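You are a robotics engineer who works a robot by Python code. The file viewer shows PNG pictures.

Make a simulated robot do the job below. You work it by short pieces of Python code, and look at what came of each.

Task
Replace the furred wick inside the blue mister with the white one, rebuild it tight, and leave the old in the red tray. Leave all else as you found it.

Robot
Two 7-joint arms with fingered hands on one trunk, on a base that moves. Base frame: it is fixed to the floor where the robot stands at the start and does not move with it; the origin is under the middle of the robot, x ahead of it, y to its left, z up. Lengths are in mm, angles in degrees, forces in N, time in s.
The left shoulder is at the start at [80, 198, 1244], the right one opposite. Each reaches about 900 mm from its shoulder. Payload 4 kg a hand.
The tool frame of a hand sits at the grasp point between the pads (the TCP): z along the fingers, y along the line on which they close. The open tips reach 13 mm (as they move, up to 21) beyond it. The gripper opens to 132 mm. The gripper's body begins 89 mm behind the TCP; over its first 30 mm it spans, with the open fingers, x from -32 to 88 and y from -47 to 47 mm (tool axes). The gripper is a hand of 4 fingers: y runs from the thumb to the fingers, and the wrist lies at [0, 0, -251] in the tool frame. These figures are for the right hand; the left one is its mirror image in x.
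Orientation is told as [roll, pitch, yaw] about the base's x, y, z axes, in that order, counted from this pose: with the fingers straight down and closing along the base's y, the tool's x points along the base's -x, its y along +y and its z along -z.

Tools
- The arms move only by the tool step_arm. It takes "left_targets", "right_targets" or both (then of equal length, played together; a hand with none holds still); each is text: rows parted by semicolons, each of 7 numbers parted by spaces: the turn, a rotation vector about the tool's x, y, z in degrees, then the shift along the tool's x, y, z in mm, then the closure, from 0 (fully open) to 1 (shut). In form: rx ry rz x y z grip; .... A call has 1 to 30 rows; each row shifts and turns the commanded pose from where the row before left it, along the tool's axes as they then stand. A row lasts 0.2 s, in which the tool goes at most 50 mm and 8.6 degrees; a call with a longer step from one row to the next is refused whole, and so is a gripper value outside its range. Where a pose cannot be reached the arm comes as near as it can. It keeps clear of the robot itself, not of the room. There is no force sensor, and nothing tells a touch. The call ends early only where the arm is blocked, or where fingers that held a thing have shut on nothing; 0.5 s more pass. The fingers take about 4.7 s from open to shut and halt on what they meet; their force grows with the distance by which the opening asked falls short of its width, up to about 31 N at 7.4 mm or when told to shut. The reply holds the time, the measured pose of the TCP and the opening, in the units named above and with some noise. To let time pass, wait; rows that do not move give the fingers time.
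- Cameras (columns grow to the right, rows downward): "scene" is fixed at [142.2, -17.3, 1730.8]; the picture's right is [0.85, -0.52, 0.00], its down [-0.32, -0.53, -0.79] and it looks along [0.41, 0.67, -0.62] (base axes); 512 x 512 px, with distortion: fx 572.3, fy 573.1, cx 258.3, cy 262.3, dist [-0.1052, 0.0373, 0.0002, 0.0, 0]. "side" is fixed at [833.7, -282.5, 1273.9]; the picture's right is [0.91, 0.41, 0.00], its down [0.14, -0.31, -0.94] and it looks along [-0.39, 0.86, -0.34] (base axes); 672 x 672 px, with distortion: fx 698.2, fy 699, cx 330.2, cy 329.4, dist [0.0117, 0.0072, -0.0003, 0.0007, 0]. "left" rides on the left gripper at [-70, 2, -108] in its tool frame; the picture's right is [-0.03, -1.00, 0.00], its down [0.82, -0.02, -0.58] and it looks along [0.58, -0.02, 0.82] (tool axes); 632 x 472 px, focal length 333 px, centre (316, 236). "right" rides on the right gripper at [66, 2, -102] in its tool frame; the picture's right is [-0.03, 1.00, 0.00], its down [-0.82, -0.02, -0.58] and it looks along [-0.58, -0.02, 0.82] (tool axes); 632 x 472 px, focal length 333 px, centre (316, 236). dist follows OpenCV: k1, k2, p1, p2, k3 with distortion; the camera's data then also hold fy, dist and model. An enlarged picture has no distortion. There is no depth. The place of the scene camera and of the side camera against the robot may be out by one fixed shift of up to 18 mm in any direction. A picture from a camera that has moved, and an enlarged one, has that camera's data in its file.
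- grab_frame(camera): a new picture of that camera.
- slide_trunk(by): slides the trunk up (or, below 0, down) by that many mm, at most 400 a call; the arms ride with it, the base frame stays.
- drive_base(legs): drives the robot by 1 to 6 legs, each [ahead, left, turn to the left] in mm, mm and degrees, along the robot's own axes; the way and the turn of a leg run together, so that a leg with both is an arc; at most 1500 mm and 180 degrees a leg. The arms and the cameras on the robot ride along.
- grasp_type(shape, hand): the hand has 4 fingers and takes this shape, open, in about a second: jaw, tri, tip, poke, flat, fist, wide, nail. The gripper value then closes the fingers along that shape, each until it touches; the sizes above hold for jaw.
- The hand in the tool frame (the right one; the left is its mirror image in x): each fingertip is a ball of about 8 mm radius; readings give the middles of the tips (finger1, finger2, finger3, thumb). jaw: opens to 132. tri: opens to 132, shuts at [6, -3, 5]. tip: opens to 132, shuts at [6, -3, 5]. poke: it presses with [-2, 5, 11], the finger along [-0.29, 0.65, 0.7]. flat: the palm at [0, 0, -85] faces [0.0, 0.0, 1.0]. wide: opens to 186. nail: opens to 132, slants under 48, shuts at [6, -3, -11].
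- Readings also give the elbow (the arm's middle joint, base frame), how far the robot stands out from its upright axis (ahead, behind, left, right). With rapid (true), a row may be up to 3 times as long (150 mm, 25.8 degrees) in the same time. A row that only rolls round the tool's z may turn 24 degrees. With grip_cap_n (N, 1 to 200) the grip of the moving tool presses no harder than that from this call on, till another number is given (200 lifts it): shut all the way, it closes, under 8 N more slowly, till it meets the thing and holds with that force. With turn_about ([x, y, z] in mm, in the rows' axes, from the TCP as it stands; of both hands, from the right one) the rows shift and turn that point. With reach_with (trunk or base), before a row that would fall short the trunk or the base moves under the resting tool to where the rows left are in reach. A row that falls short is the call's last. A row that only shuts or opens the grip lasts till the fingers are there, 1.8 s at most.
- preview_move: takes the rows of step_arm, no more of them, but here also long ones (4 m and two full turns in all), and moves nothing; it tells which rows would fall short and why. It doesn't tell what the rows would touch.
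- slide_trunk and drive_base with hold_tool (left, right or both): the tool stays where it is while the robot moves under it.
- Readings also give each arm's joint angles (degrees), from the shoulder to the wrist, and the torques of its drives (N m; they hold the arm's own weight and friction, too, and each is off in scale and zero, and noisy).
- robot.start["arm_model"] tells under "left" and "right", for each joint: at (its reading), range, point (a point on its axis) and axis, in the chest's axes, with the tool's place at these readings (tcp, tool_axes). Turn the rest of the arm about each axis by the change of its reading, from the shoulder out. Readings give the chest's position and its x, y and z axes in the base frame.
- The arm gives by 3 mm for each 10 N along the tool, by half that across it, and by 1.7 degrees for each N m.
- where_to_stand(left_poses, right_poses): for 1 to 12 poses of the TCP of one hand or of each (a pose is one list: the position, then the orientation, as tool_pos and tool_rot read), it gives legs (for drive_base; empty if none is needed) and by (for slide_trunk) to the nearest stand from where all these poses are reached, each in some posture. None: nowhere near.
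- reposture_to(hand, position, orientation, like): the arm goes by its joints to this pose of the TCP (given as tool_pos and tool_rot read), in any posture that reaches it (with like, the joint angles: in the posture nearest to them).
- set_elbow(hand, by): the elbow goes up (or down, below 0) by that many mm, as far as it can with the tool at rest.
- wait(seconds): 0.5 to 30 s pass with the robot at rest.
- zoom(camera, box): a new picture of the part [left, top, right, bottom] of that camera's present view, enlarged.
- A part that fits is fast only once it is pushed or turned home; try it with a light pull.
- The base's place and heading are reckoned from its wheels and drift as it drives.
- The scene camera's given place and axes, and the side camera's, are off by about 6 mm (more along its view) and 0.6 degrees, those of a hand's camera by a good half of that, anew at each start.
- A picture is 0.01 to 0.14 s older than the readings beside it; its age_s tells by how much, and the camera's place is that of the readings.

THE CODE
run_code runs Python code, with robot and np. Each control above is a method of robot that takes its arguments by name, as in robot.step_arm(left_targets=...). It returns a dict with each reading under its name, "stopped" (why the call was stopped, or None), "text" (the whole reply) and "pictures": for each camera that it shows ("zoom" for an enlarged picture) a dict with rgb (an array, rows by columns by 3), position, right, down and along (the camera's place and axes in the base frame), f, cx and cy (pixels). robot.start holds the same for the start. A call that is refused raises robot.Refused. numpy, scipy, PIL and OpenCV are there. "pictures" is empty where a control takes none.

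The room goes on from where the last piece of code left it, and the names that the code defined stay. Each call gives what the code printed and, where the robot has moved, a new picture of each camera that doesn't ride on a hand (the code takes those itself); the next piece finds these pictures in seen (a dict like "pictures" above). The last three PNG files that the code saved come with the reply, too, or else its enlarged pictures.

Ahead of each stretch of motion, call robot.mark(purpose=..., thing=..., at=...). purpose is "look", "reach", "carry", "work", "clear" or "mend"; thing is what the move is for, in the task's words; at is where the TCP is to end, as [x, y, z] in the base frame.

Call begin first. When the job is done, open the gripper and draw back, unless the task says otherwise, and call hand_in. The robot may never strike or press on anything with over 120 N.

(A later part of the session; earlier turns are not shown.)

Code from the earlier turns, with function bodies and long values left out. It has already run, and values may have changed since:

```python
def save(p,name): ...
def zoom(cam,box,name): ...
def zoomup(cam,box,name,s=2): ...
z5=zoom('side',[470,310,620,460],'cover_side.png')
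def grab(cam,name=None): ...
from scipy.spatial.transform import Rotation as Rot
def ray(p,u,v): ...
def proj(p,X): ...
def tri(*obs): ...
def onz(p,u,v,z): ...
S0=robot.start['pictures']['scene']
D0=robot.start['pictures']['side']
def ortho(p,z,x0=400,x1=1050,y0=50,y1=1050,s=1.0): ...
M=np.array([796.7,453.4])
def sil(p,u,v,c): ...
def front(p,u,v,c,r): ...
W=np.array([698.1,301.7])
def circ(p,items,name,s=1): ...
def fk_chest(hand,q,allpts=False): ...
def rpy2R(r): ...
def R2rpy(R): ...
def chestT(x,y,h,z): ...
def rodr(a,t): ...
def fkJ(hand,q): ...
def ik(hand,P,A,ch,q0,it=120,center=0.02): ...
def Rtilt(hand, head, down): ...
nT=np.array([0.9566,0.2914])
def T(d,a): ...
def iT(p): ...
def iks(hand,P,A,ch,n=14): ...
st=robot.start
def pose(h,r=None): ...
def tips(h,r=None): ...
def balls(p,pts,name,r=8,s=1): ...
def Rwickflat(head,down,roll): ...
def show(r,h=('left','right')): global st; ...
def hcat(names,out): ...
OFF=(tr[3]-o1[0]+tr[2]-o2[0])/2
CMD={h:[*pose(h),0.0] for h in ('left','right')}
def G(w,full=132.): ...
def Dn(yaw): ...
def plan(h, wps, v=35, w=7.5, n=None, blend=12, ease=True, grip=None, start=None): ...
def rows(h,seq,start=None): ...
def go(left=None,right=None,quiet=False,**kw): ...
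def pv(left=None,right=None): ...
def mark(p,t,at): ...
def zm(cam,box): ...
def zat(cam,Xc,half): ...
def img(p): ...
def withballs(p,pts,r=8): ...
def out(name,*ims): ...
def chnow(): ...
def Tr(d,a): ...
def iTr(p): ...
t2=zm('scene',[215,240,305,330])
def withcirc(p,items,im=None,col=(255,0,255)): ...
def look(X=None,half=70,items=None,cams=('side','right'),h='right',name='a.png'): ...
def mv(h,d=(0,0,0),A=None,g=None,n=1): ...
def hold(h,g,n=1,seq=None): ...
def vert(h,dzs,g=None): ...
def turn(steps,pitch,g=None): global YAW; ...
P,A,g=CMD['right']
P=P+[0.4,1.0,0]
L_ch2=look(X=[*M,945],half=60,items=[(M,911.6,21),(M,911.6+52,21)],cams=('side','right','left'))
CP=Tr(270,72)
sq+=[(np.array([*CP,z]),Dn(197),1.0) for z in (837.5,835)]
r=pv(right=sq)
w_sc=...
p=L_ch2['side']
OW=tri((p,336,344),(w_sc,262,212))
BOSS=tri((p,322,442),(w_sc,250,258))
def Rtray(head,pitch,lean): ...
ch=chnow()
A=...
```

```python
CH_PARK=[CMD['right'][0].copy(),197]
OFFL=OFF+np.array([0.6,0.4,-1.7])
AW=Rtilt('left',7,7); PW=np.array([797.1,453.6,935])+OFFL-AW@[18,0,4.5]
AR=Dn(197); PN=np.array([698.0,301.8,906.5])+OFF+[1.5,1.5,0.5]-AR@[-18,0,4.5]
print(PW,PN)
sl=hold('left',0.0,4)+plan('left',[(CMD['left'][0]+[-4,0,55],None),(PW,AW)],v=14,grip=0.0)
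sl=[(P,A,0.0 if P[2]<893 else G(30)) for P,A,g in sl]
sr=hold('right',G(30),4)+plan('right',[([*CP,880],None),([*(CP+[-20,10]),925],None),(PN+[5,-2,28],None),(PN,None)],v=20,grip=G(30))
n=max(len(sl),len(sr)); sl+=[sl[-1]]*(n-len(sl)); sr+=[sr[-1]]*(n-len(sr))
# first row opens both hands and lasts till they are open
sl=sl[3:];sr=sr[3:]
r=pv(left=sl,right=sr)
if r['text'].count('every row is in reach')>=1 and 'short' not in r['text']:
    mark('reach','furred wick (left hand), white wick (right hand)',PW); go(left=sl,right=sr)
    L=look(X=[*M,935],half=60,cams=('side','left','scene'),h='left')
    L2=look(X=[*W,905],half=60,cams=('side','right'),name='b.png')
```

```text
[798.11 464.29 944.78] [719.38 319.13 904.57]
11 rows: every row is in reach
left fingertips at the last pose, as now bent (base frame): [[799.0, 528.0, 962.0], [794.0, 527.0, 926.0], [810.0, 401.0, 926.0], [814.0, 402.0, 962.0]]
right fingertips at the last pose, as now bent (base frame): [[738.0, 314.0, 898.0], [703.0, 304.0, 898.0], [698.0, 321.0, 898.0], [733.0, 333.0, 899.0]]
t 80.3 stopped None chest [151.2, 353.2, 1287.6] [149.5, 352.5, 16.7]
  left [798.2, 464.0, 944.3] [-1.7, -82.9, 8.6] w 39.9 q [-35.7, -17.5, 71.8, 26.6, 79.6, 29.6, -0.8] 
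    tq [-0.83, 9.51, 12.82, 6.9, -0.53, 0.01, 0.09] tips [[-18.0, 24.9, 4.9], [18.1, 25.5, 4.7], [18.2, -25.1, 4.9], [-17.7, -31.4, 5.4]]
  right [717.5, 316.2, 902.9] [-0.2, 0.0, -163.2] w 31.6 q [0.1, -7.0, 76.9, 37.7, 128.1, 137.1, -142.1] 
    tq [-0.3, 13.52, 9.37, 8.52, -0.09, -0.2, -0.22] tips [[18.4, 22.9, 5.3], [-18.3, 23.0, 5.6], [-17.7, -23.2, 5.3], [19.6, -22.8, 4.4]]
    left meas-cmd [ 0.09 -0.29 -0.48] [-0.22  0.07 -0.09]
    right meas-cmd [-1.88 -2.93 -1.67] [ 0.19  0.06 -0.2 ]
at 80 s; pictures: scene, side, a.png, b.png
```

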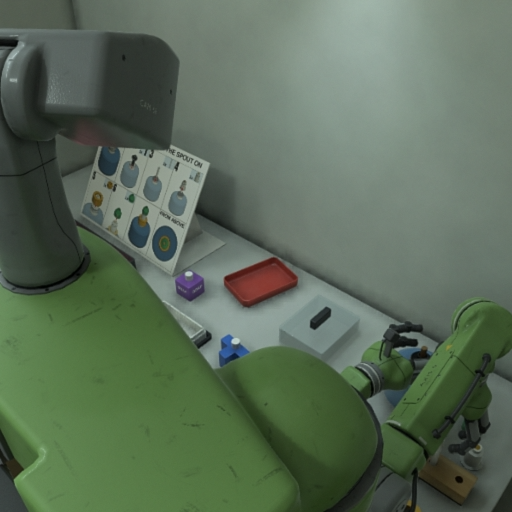

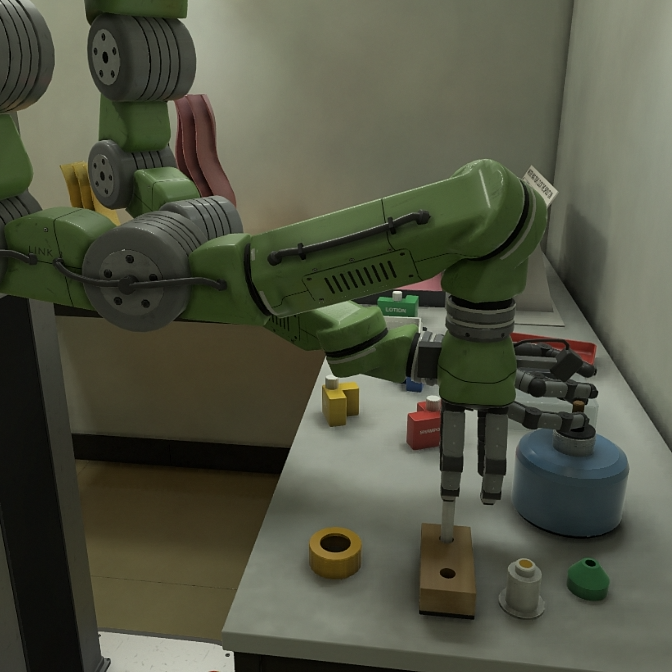

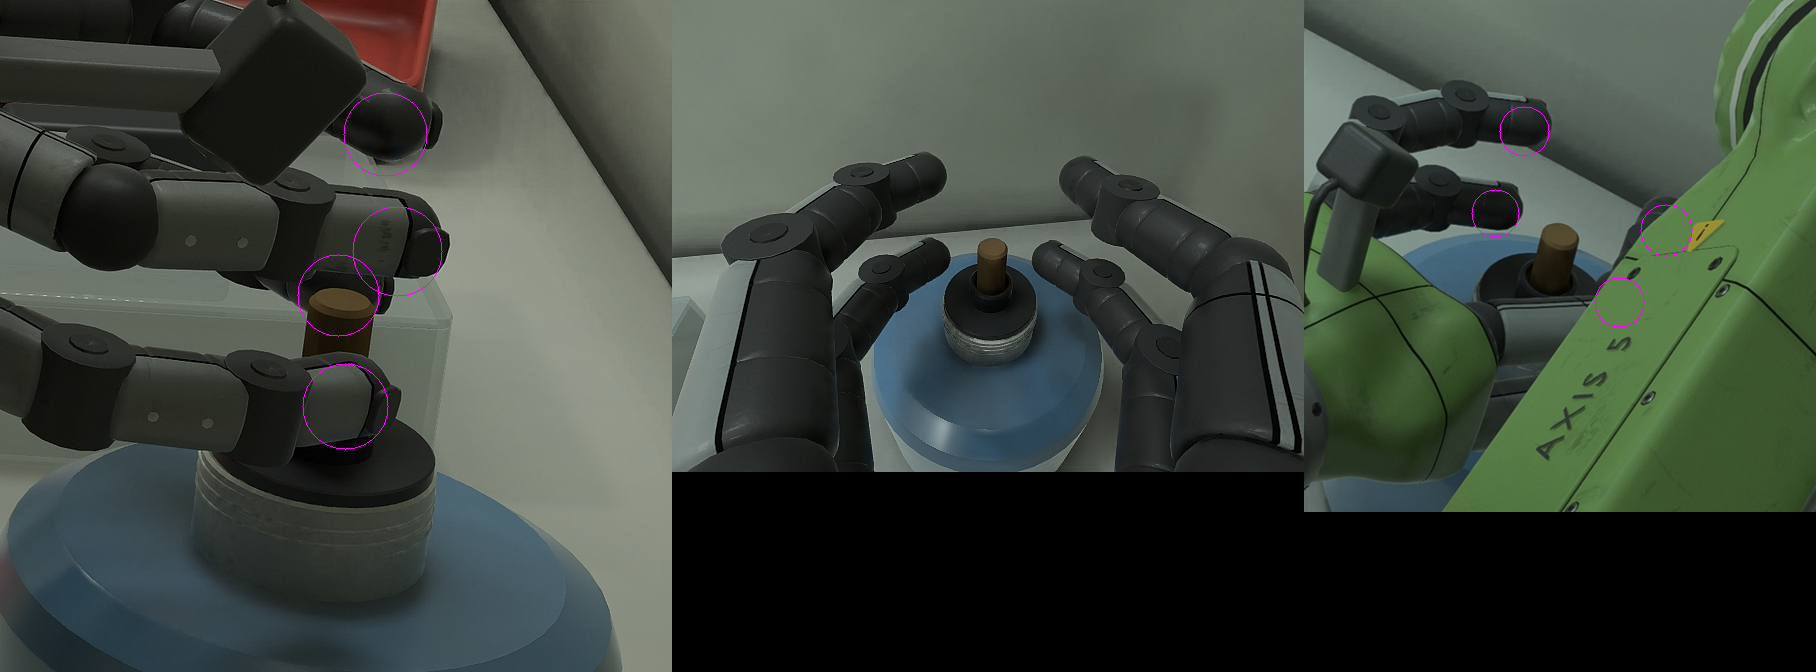

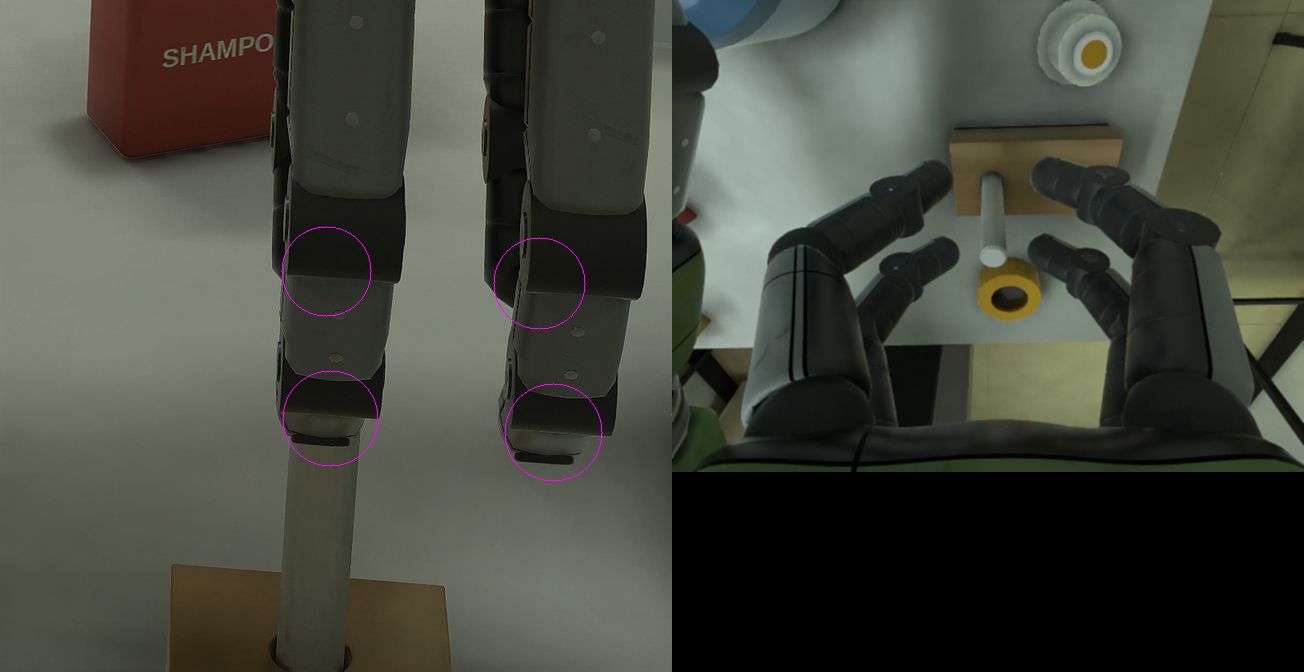

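```python
L_nw0=L2
sq=mv('left',-1.5*AW[:,2]+[0,0,-0.5],g=G(18)); sq+=hold('left',1.0,1,sq)
mark('reach','furred wick',sq[-1][0]); go(left=sq,grip_cap_n=9)
L=look(X=[*M,935],half=56,cams=('side','left'),h='left')
zl=zm('left',[240,160,400,320]); zr=zm('right',[240,140,400,300]); out('b.png',zl,zr)
```

```text
t 82.5 stopped None chest [151.2, 353.3, 1287.6] [149.5, 352.5, 16.7]
  left [797.7, 464.6, 944.4] [-1.8, -82.9, 8.5] w 0.3 q [-35.8, -17.8, 72.0, 26.7, 79.6, 29.7, -0.8] 
    tq [-0.72, 9.88, 12.95, 6.53, -0.46, 0.02, 0.05] tips [[-18.2, 5.9, 6.6], [17.7, 12.4, 4.5], [18.9, -12.9, 5.0], [-18.4, -7.3, 5.8]]
    left meas-cmd [ 1.07  0.49 -0.06] [-0.23  0.07 -0.29]
at 83 s; pictures: scene, side, a.png, b.png
```

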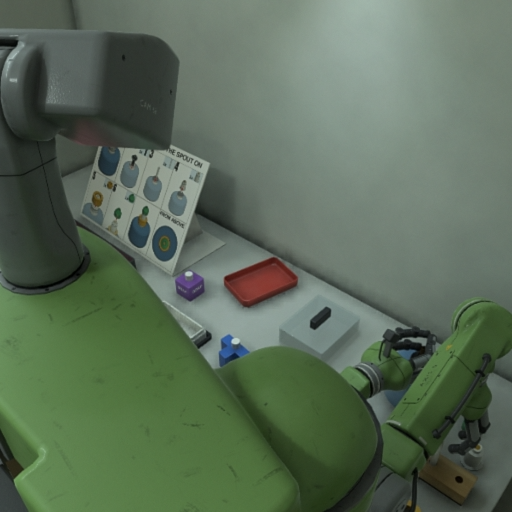

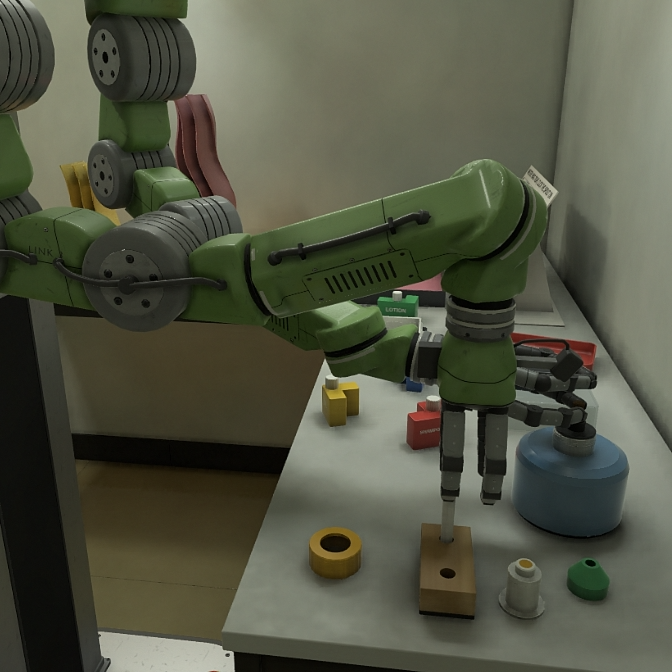

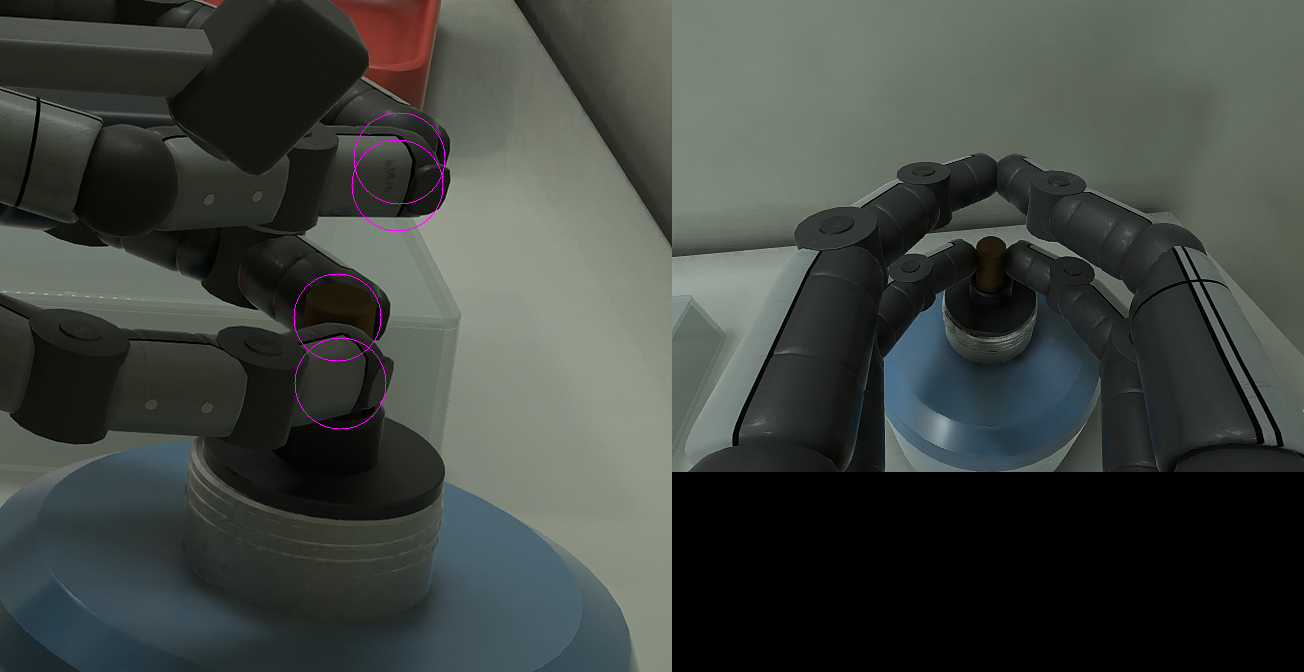

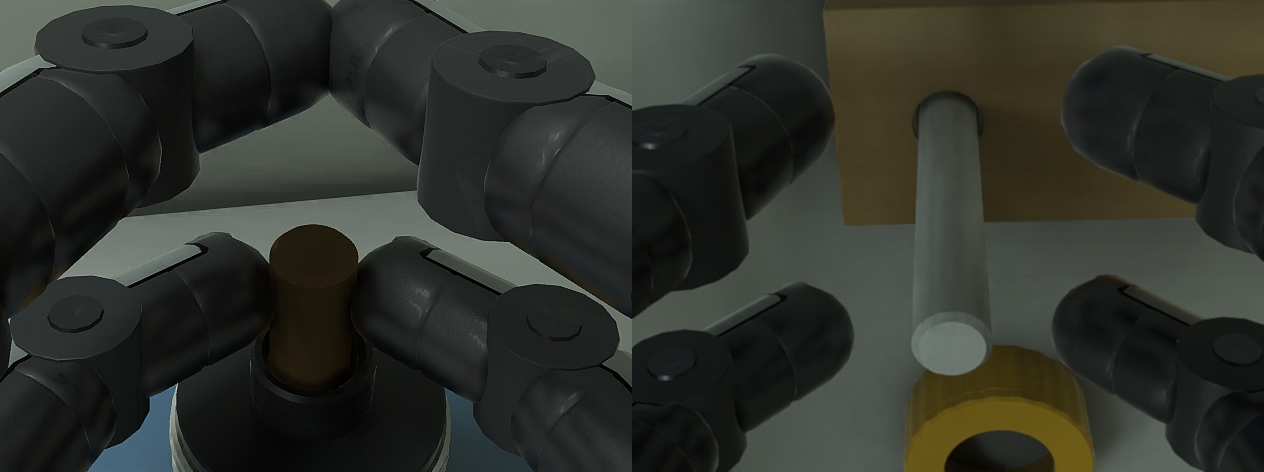

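```python
OW_CMD=CMD['left'][0].copy()
sq=vert('left',[3,9,18,30,42,50])
mark('work','furred wick (draw out)',OW_CMD+[0,0,95]); go(left=sq)
L=look(X=[*M,945],half=70,cams=('side','left'),h='left')
```

```text
t 84.2 stopped None chest [151.1, 353.3, 1287.6] [149.5, 352.5, 16.7]
  left [797.1, 464.7, 994.3] [-1.8, -82.9, 8.4] w 2.7 q [-35.7, -22.8, 85.4, 22.3, 88.2, 29.7, -10.3] 
    tq [-0.53, 9.26, 13.18, 6.43, -0.41, -0.07, 0.02] tips [[-18.5, 4.6, 6.3], [17.7, 12.4, 4.5], [18.2, -12.2, 4.6], [-17.4, -8.2, 4.6]]
    left meas-cmd [ 0.47  0.59 -0.16] [-0.23  0.07 -0.39]
at 84 s; pictures: scene, side, a.png
```

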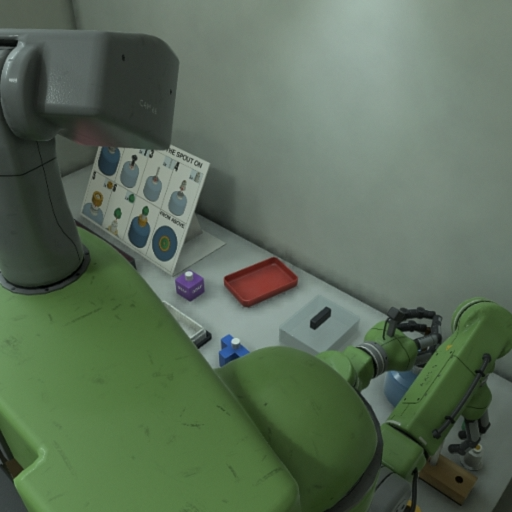

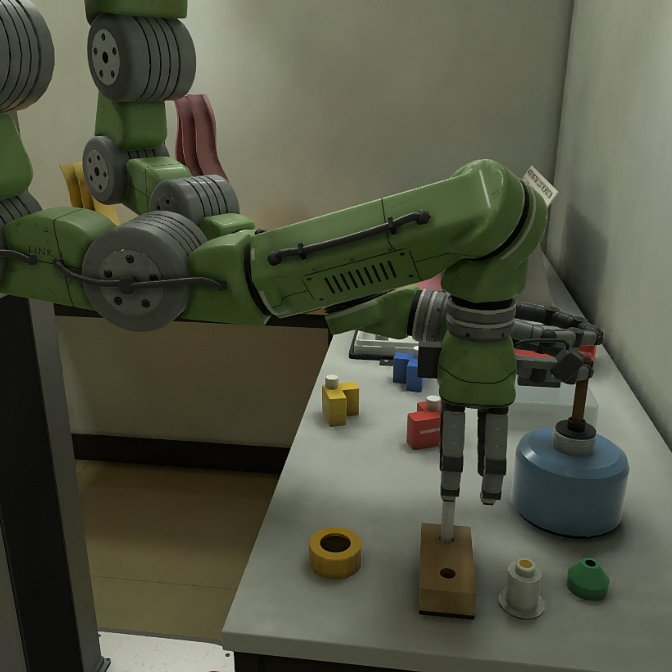

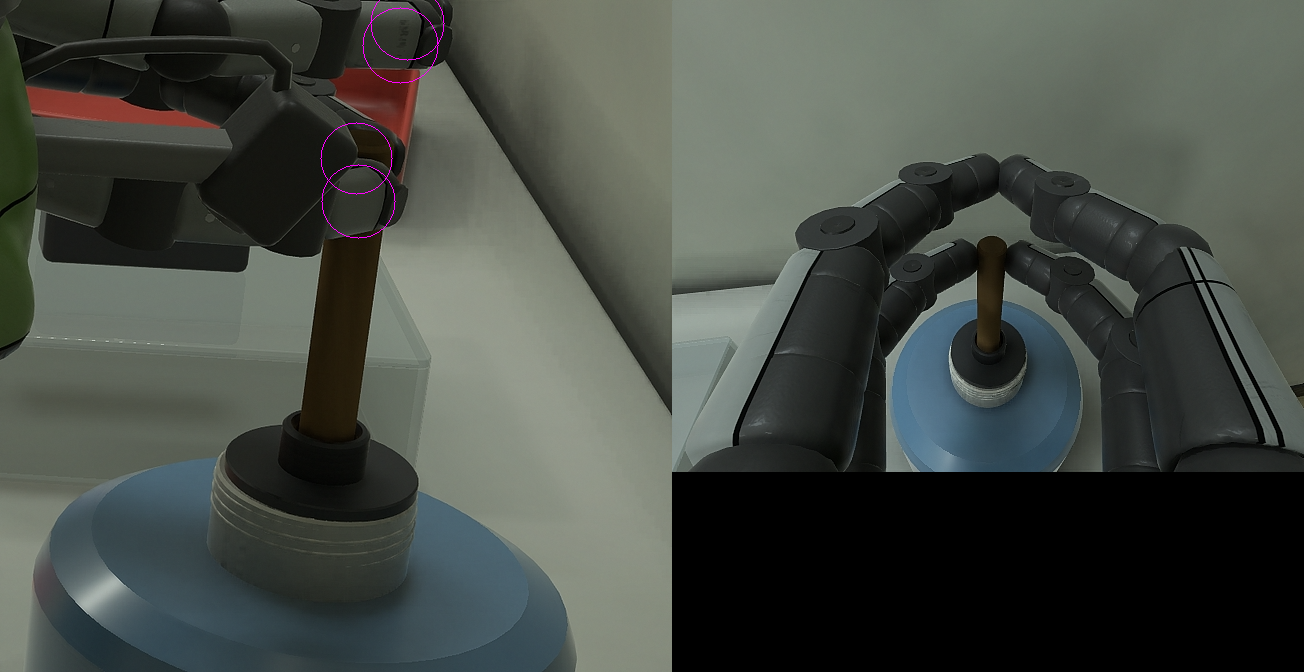

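```python
go(left=vert('left',[8,22,36,45]))
L=look(X=[*M,965],half=75,cams=('side','left'),h='left')
ch=chnow()
AT=Rtray(1,85,12); PT=np.array([672,914,900.])
qg,e,_=ik('left',PT,AT,ch,[15,35,20,40,135,103,27],center=0.005); print(qg,e,R2rpy(AT))
q0=np.array(st['left_joint angles']); bt=AW.T@[0,0,-1]
for s in np.linspace(0,1,11):
    p,A,J,pts=fkJ('left',q0+(qg-q0)*s); p=ch[1]@p+ch[0];A=ch[1]@A;pts=pts@ch[1].T+ch[0]; cam=p+A@[-85,0,-121]; wb=p+A@(np.array([18,0,4.5])+92*bt)
    print(round(s,1),iTr(p).round(),p[2].round(),'wick end',iTr(wb).round(),wb[2].round(),'cam',iTr(cam).round(),cam[2].round(),'wr',iTr(pts[5]).round(),pts[5][2].round(),'z',A[:,2])
print('card',[ (iT(x[0]),x[0][2]) for x in (tri((D0,557,191),(S0,210,165)),tri((D0,474,310),(S0,172,276)))])
```

```text
t 85.6 stopped None chest [149.8, 353.8, 1284.6] [149.5, 352.5, 16.7]
  left [796.8, 464.7, 1039.5] [-1.6, -83.0, 8.4] w 4.3 q [-35.7, -25.2, 90.1, 27.6, 102.4, 31.7, -27.4] 
    tq [-0.43, 9.89, 13.36, 6.63, -0.58, -0.53, 0.08] tips [[-18.5, 4.6, 6.3], [17.7, 12.4, 4.5], [18.2, -12.2, 4.6], [-17.4, -8.2, 4.6]]
    left meas-cmd [0.17 0.59 0.04] [-0.19 -0.03 -0.19]
[ 14.85  36.4   24.43  44.32 133.59 116.22  18.77] 0.0 [-12.04   4.89 179.96]
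0.0 [332. 236.] 1041.0 wick end [334. 235.] 930.0 cam [224. 255.] 1140.0 wr [ 87. 280.] 1071.0 z [ 0.99  0.12 -0.12]
0.1 [367. 303.] 1022.0 wick end [362. 282.] 914.0 cam [264. 319.] 1127.0 wr [121. 301.] 1070.0 z [ 0.94  0.29 -0.19]
0.2 [391. 370.] 1001.0 wick end [386. 327.] 899.0 cam [293. 384.] 1110.0 wr [154. 326.] 1071.0 z [ 0.85  0.44 -0.28]
0.3 [404. 434.] 979.0 wick end [405. 372.] 887.0 cam [309. 448.] 1091.0 wr [186. 355.] 1074.0 z [ 0.74  0.55 -0.38]
0.4 [409. 493.] 957.0 wick end [422. 416.] 879.0 cam [315. 507.] 1070.0 wr [215. 388.] 1078.0 z [ 0.62  0.62 -0.48]
0.5 [406. 545.] 937.0 wick end [435. 460.] 873.0 cam [312. 560.] 1050.0 wr [242. 425.] 1085.0 z [ 0.49  0.65 -0.59]
0.6 [398. 590.] 919.0 wick end [446. 503.] 871.0 cam [303. 605.] 1032.0 wr [265. 467.] 1093.0 z [ 0.36  0.63 -0.69]
0.7 [386. 628.] 906.0 wick end [453. 547.] 872.0 cam [290. 641.] 1017.0 wr [284. 511.] 1103.0 z [ 0.25  0.56 -0.79]
0.8 [373. 659.] 897.0 wick end [457. 590.] 876.0 cam [275. 669.] 1008.0 wr [298. 558.] 1115.0 z [ 0.17  0.47 -0.87]
0.9 [359. 684.] 895.0 wick end [456. 633.] 884.0 cam [261. 690.] 1006.0 wr [307. 608.] 1129.0 z [ 0.11  0.35 -0.93]
1.0 [346. 703.] 900.0 wick end [452. 674.] 894.0 cam [247. 707.] 1011.0 wr [310. 659.] 1145.0 z [ 0.08  0.21 -0.97]
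card [(array([405.63, 872.13]), np.float64(1074.3283523692335)), (array([264.18, 877.07]), np.float64(827.7603974456119))]
at 86 s; pictures: scene, side, a.png
```

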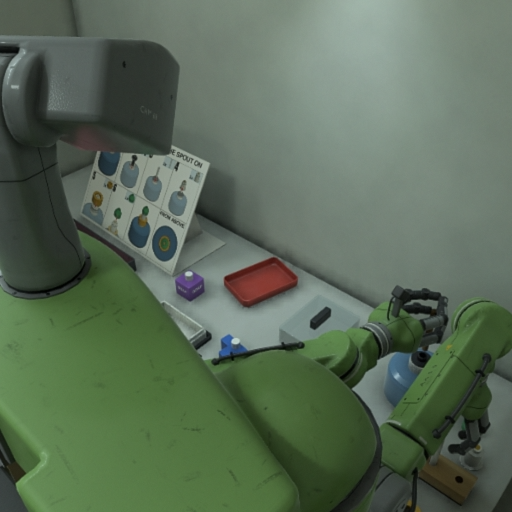

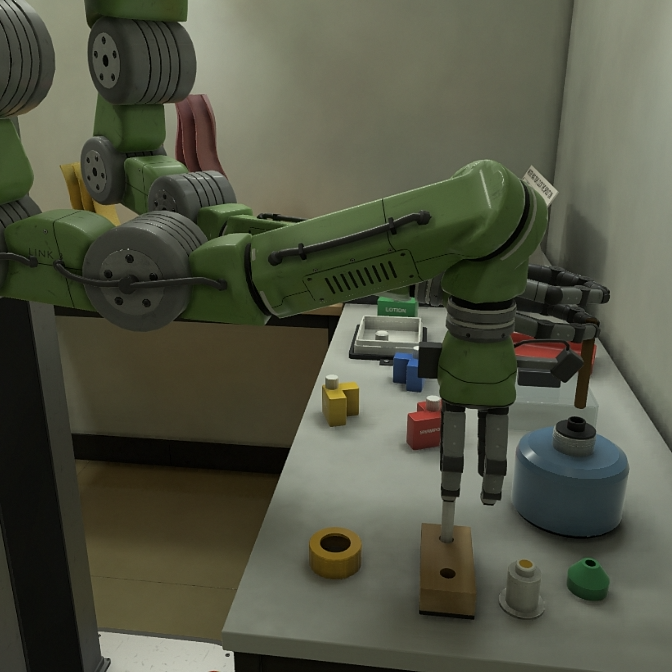

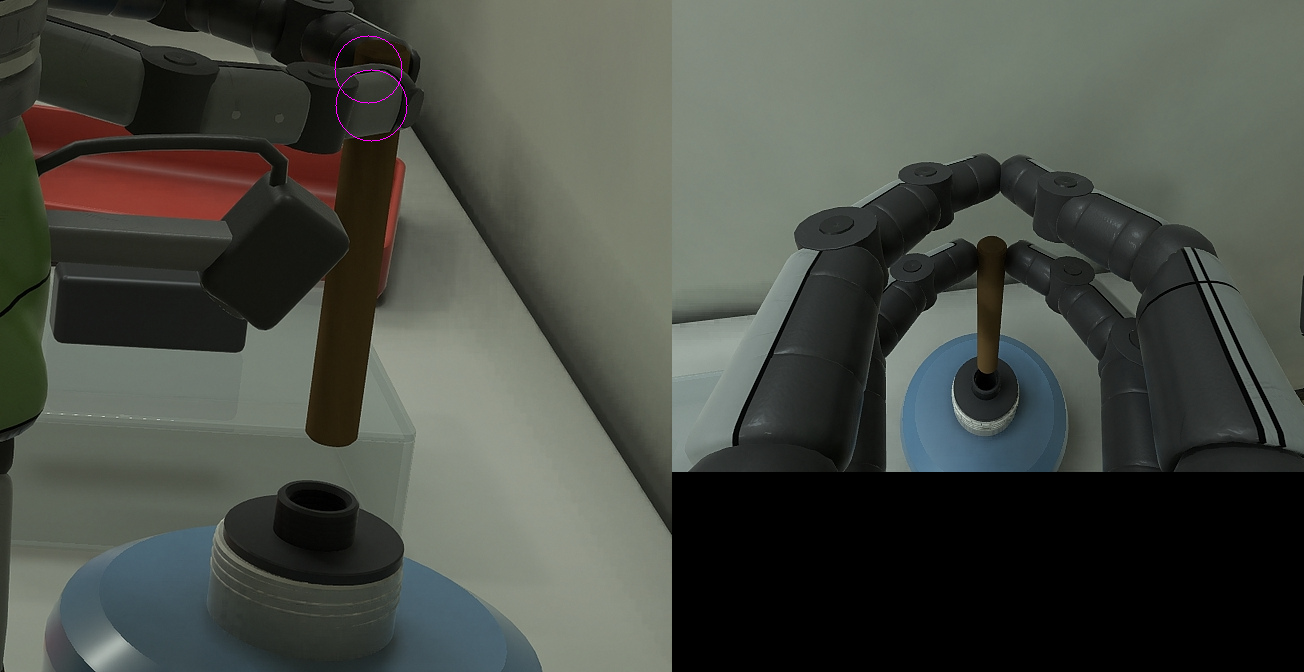

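```python
wps=[]
for s in np.linspace(0,1,13)[1:]:
    p,A,J,pts=fkJ('left',q0+(qg-q0)*s); p=ch[1]@p+ch[0];A=ch[1]@A
    A=Rot.from_matrix(A).as_matrix()
    p=p+np.r_[-nT*35*np.sin(np.pi*s),38*np.sin(np.pi*s)-22*s**4]
    wps.append((p,A))
wps[-1]=(np.array([672,914,878.]),AT); wps.append((np.array([672,914,840.]),AT))
sq=plan('left',wps,v=35,w=8.2,blend=10)
print(len(sq)); r=pv(left=sq)
if 'every row is in reach' in r['text']:
    mark('carry','furred wick (to the red tray)',[672,914,820]); go(left=sq)
    L=look(X=[711,905,840],half=70,cams=('side','left','scene'),h='left')
```

```text
23
23 rows: every row is in reach
left fingertips at the last pose, as now bent (base frame): [[655.0, 910.0, 833.0], [691.0, 902.0, 834.0], [690.0, 927.0, 839.0], [655.0, 923.0, 835.0]]
t 91.3 stopped None chest [152.0, 354.8, 1285.1] [149.5, 352.5, 16.8]
  left [673.4, 916.0, 838.3] [-12.0, 4.8, 179.8] w 4.9 q [14.8, 32.7, 41.8, 13.4, 144.5, 92.5, 32.3] 
    tq [-0.56, 17.09, 13.28, 6.17, -0.19, -0.2, 0.01] tips [[-18.5, 4.6, 6.3], [17.7, 12.4, 4.5], [18.2, -12.2, 4.6], [-17.4, -8.2, 4.6]]
    left meas-cmd [ 1.4  2.  -1.7] [-0.04  0.09 -0.16]
at 91 s; pictures: scene, side, a.png
```

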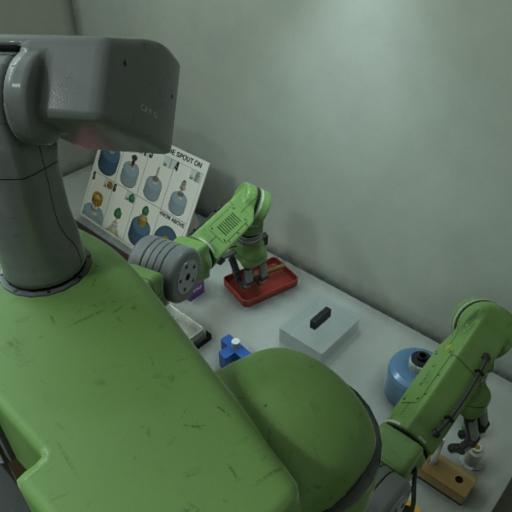

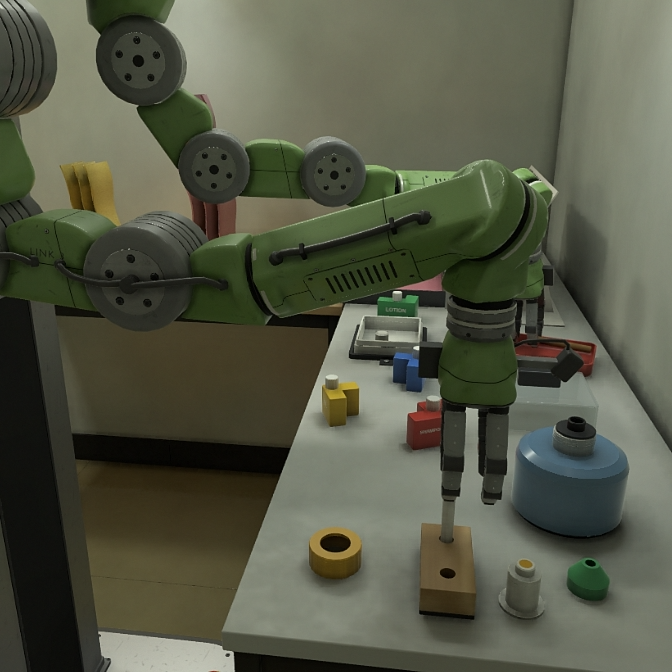

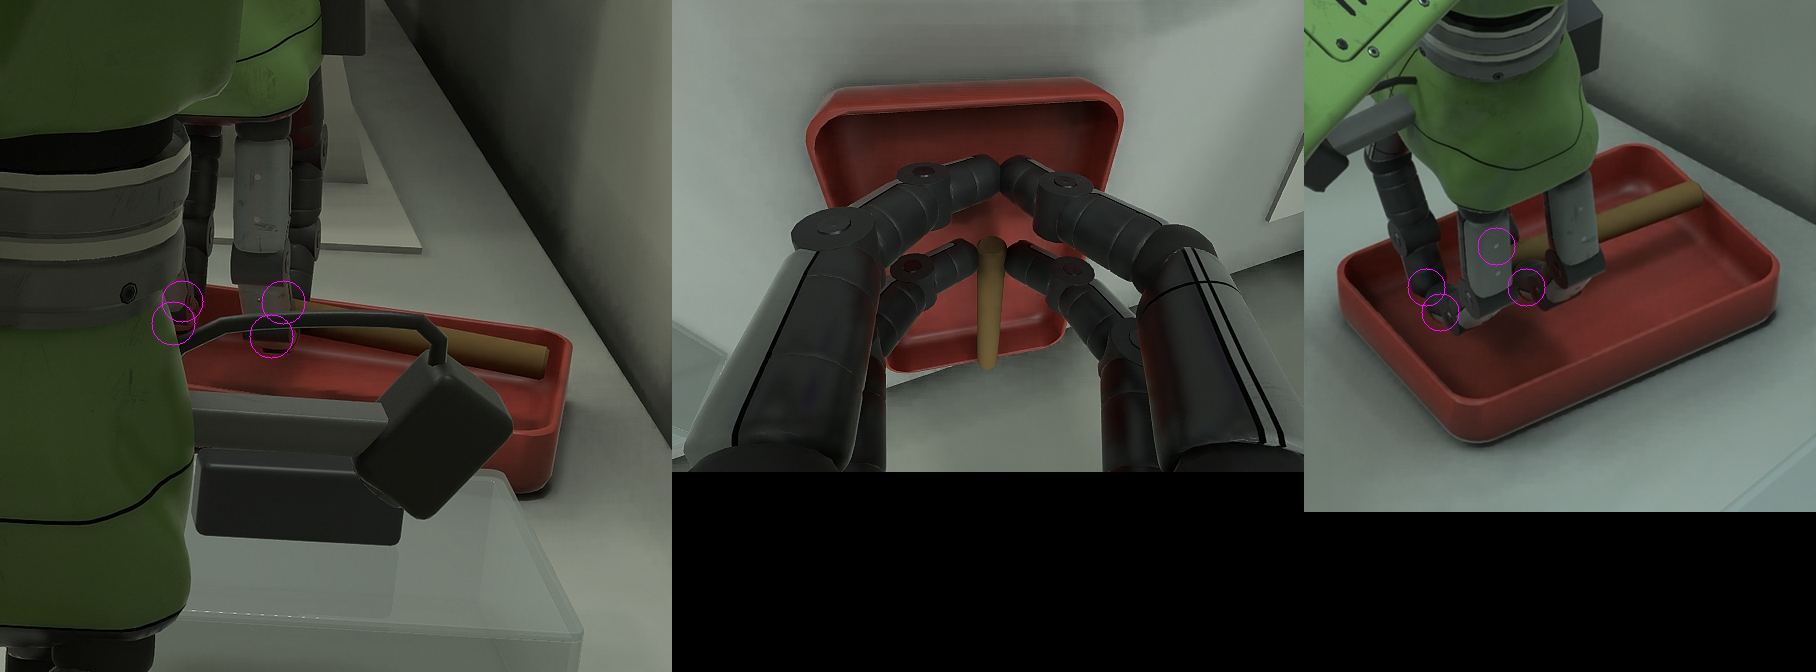

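```python
we=tri((L['side'],545,362),(L['scene'],392,193)); print(we)
dx=min(0,777-we[0][0]); print(dx)
P,A,g=CMD['left']
sq=[(P+[dx*f,-1*f,dz],A,g) for f,dz in ((0.7,-3),(1,-9),(1,-14),(1,-17))]
r=pv(left=sq); go(left=sq)
L=look(X=[711,905,830],half=70,cams=('side','left','scene'),h='left')
```

```text
(array([781.74, 909.56, 839.57]), [0.46, 0.46])
-4.744737312271695
4 rows: every row is in reach
left fingertips at the last pose, as now bent (base frame): [[650.0, 909.0, 816.0], [686.0, 901.0, 817.0], [686.0, 926.0, 822.0], [650.0, 922.0, 818.0]]
t 92.4 stopped None chest [152.0, 354.8, 1285.1] [149.5, 352.5, 16.7]
  left [668.0, 912.8, 822.0] [-12.0, 4.8, 179.8] w 4.3 q [14.9, 30.9, 41.2, 14.5, 145.2, 90.9, 33.0] 
    tq [-0.87, 16.85, 13.31, 6.19, -0.17, -0.3, 0.03] tips [[-18.5, 4.6, 6.3], [17.7, 12.4, 4.5], [18.2, -12.2, 4.6], [-17.4, -8.2, 4.6]]
    left meas-cmd [ 0.74 -0.2  -1.  ] [-0.04  0.09 -0.16]
at 92 s; pictures: scene, side, a.png
```

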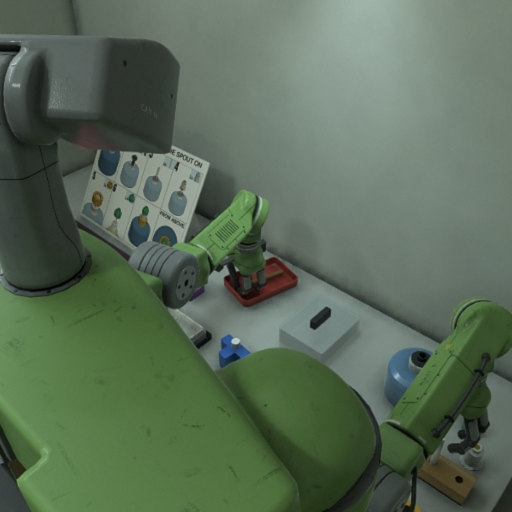

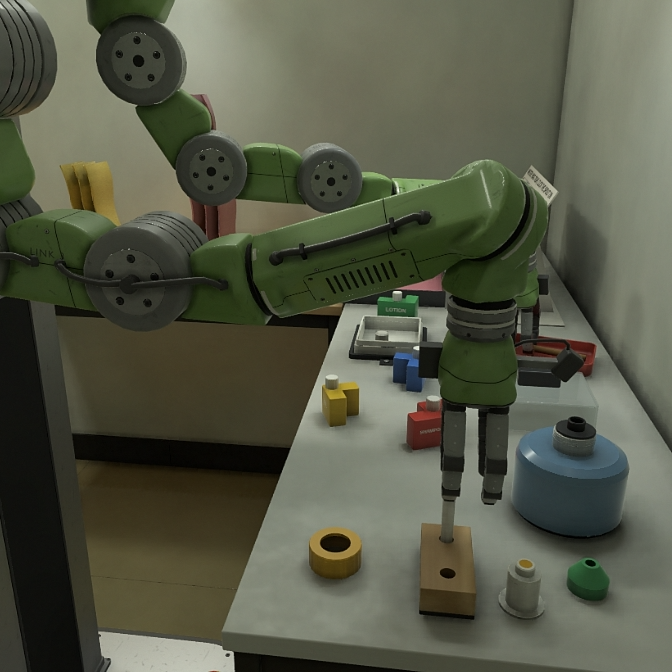

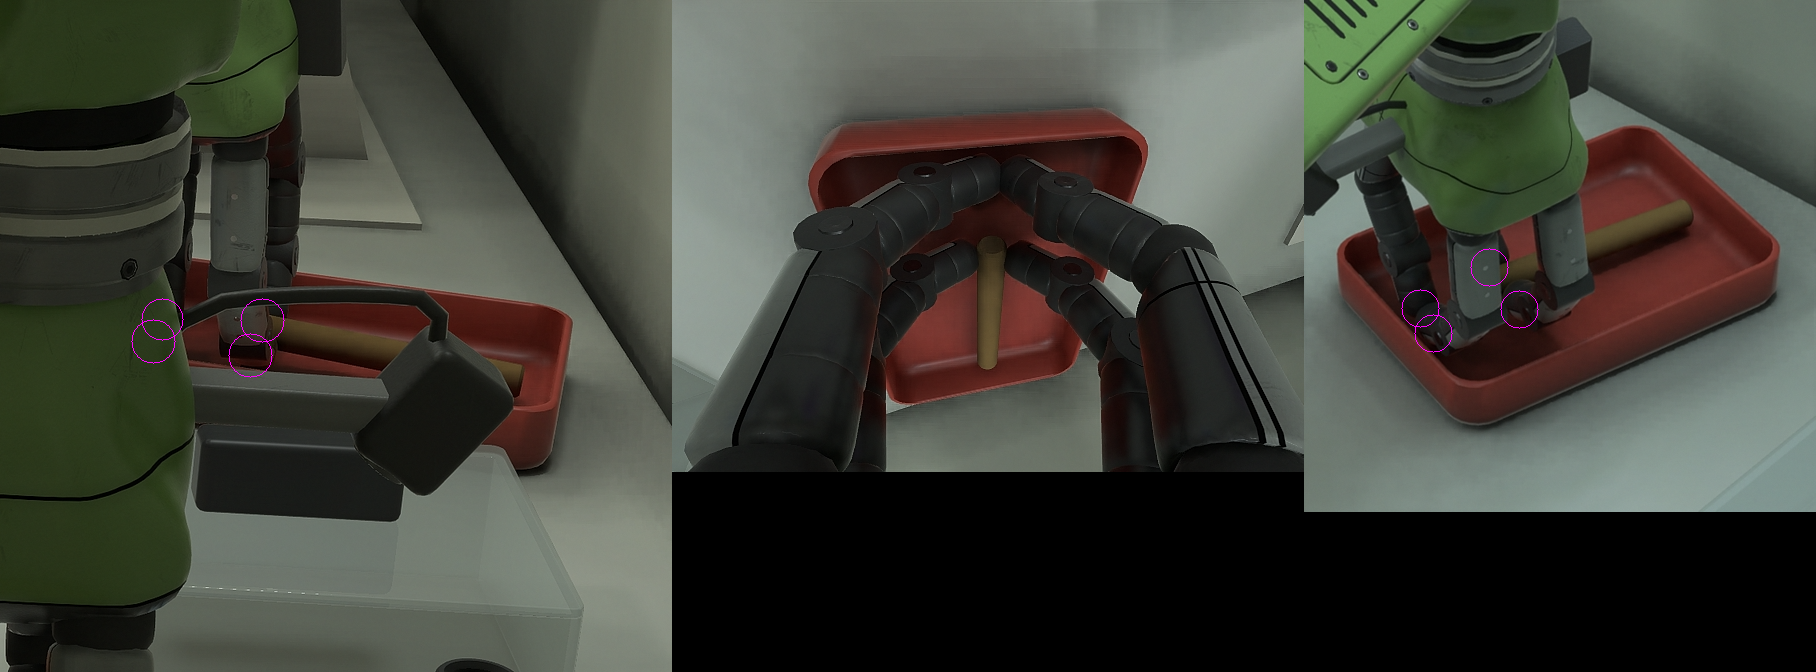

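```python
sq=vert('left',[-1]); sq+=hold('left',G(22),1,sq); P,A,g=sq[-1]
sq+=[(P-A[:,2]*d,A,g) for d in (8,25,45,58)]
mark('clear','furred wick',sq[-1][0]); go(left=sq)
tz=zat('scene',[711,905,830],45)
# right camera in the tool frame
def totool(p,s,h='right'):
    P,A=pose(h,s); q=dict(p); q['position']=A.T@(p['position']-P)
    for k in('right','down','along'): q[k]=A.T@p[k]
    return q
zr=zm('right',[260,150,390,280]); zt=totool(zr,st); print({k:v for k,v in zt.items() if k!='rgb'})
sd=zat('side',[*W,890],56)
out('a.png',tz); out('b.png',zr,withcirc(sd,[(W,915,6),(W,880,6),(W,840,6)]))
```

```text
t 94.6 stopped None chest [152.0, 354.7, 1285.1] [149.5, 352.5, 16.8]
  left [663.6, 900.9, 879.1] [-12.0, 4.8, 179.8] w 22.5 q [14.0, 24.9, 54.1, 15.7, 140.6, 101.6, 28.2] 
    tq [-0.17, 15.91, 13.29, 5.98, -0.18, -0.18, -0.02] tips [[-17.7, 18.8, 6.6], [18.1, 18.8, 5.2], [17.3, -19.2, 4.7], [-17.9, -18.7, 5.1]]
    left meas-cmd [ 1.19 -0.    0.58] [-0.04  0.09 -0.16]
{'position': array([  66.49,    1.83, -103.  ]), 'right': array([-0.03,  1.  , -0.  ]), 'down': array([-0.82, -0.02, -0.58]), 'along': array([-0.58, -0.01,  0.82]), 'f': 1209.0, 'cx': 283.3, 'cy': 312.2, 'age_s': 0.107}
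at 95 s; pictures: scene, side, a.png, b.png
```

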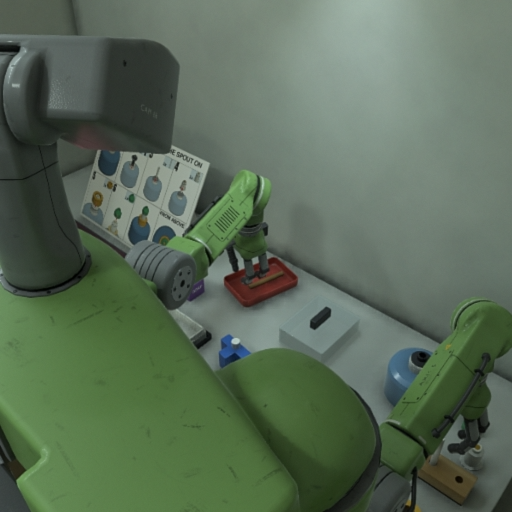

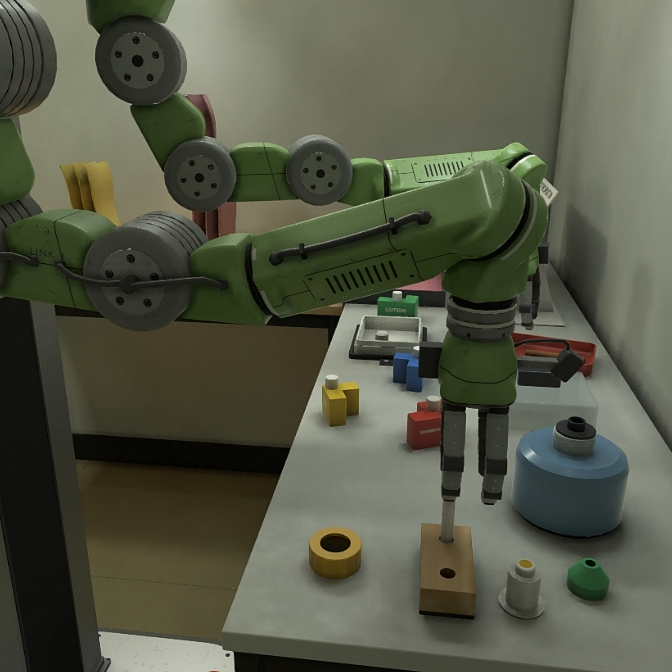

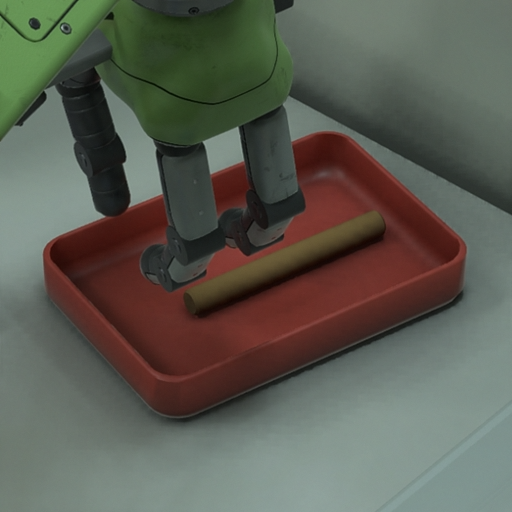

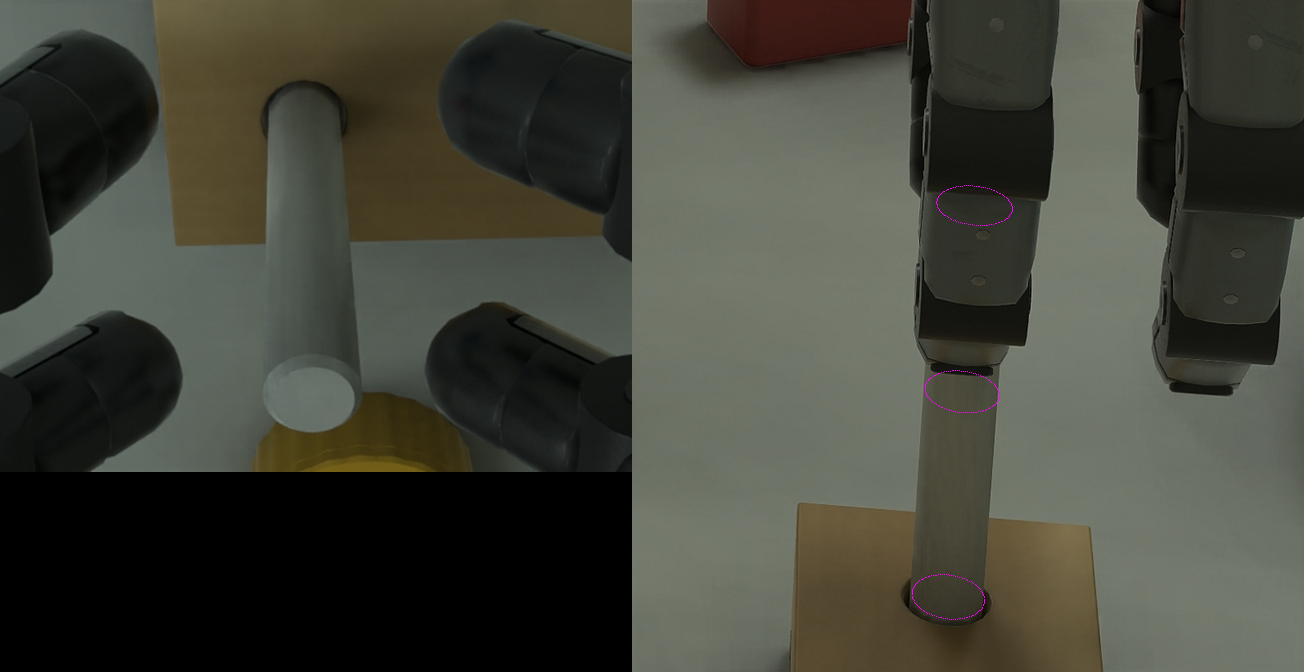

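```python
sq=mv('right',AR@[1.8,0.7,1.2],g=G(20)); sq+=hold('right',1.0,1,sq)
mark('reach','white wick',sq[-1][0]); go(right=sq,grip_cap_n=9)
zr=zm('right',[260,150,390,280]); sd=zat('side',[*W,890],56)
out('b.png',zr,withcirc(sd,[(W,915,6),(W,880,6),(W,840,6)]))
```

```text
t 96.5 stopped None chest [151.9, 354.7, 1285.1] [149.5, 352.5, 16.7]
  right [719.1, 318.2, 901.3] [-0.1, 0.0, -163.1] w 2.9 q [0.2, -6.7, 77.8, 36.2, 128.5, 136.6, -141.8] 
    tq [-0.25, 13.81, 9.32, 8.59, -0.1, -0.21, -0.19] tips [[17.7, 4.2, 4.2], [-18.0, 14.1, 5.8], [-18.0, -9.9, 4.6], [18.0, -6.8, 5.1]]
    right meas-cmd [-2.2  -0.79 -2.07] [ 0.1   0.03 -0.1 ]
at 96 s; pictures: scene, side, b.png
```

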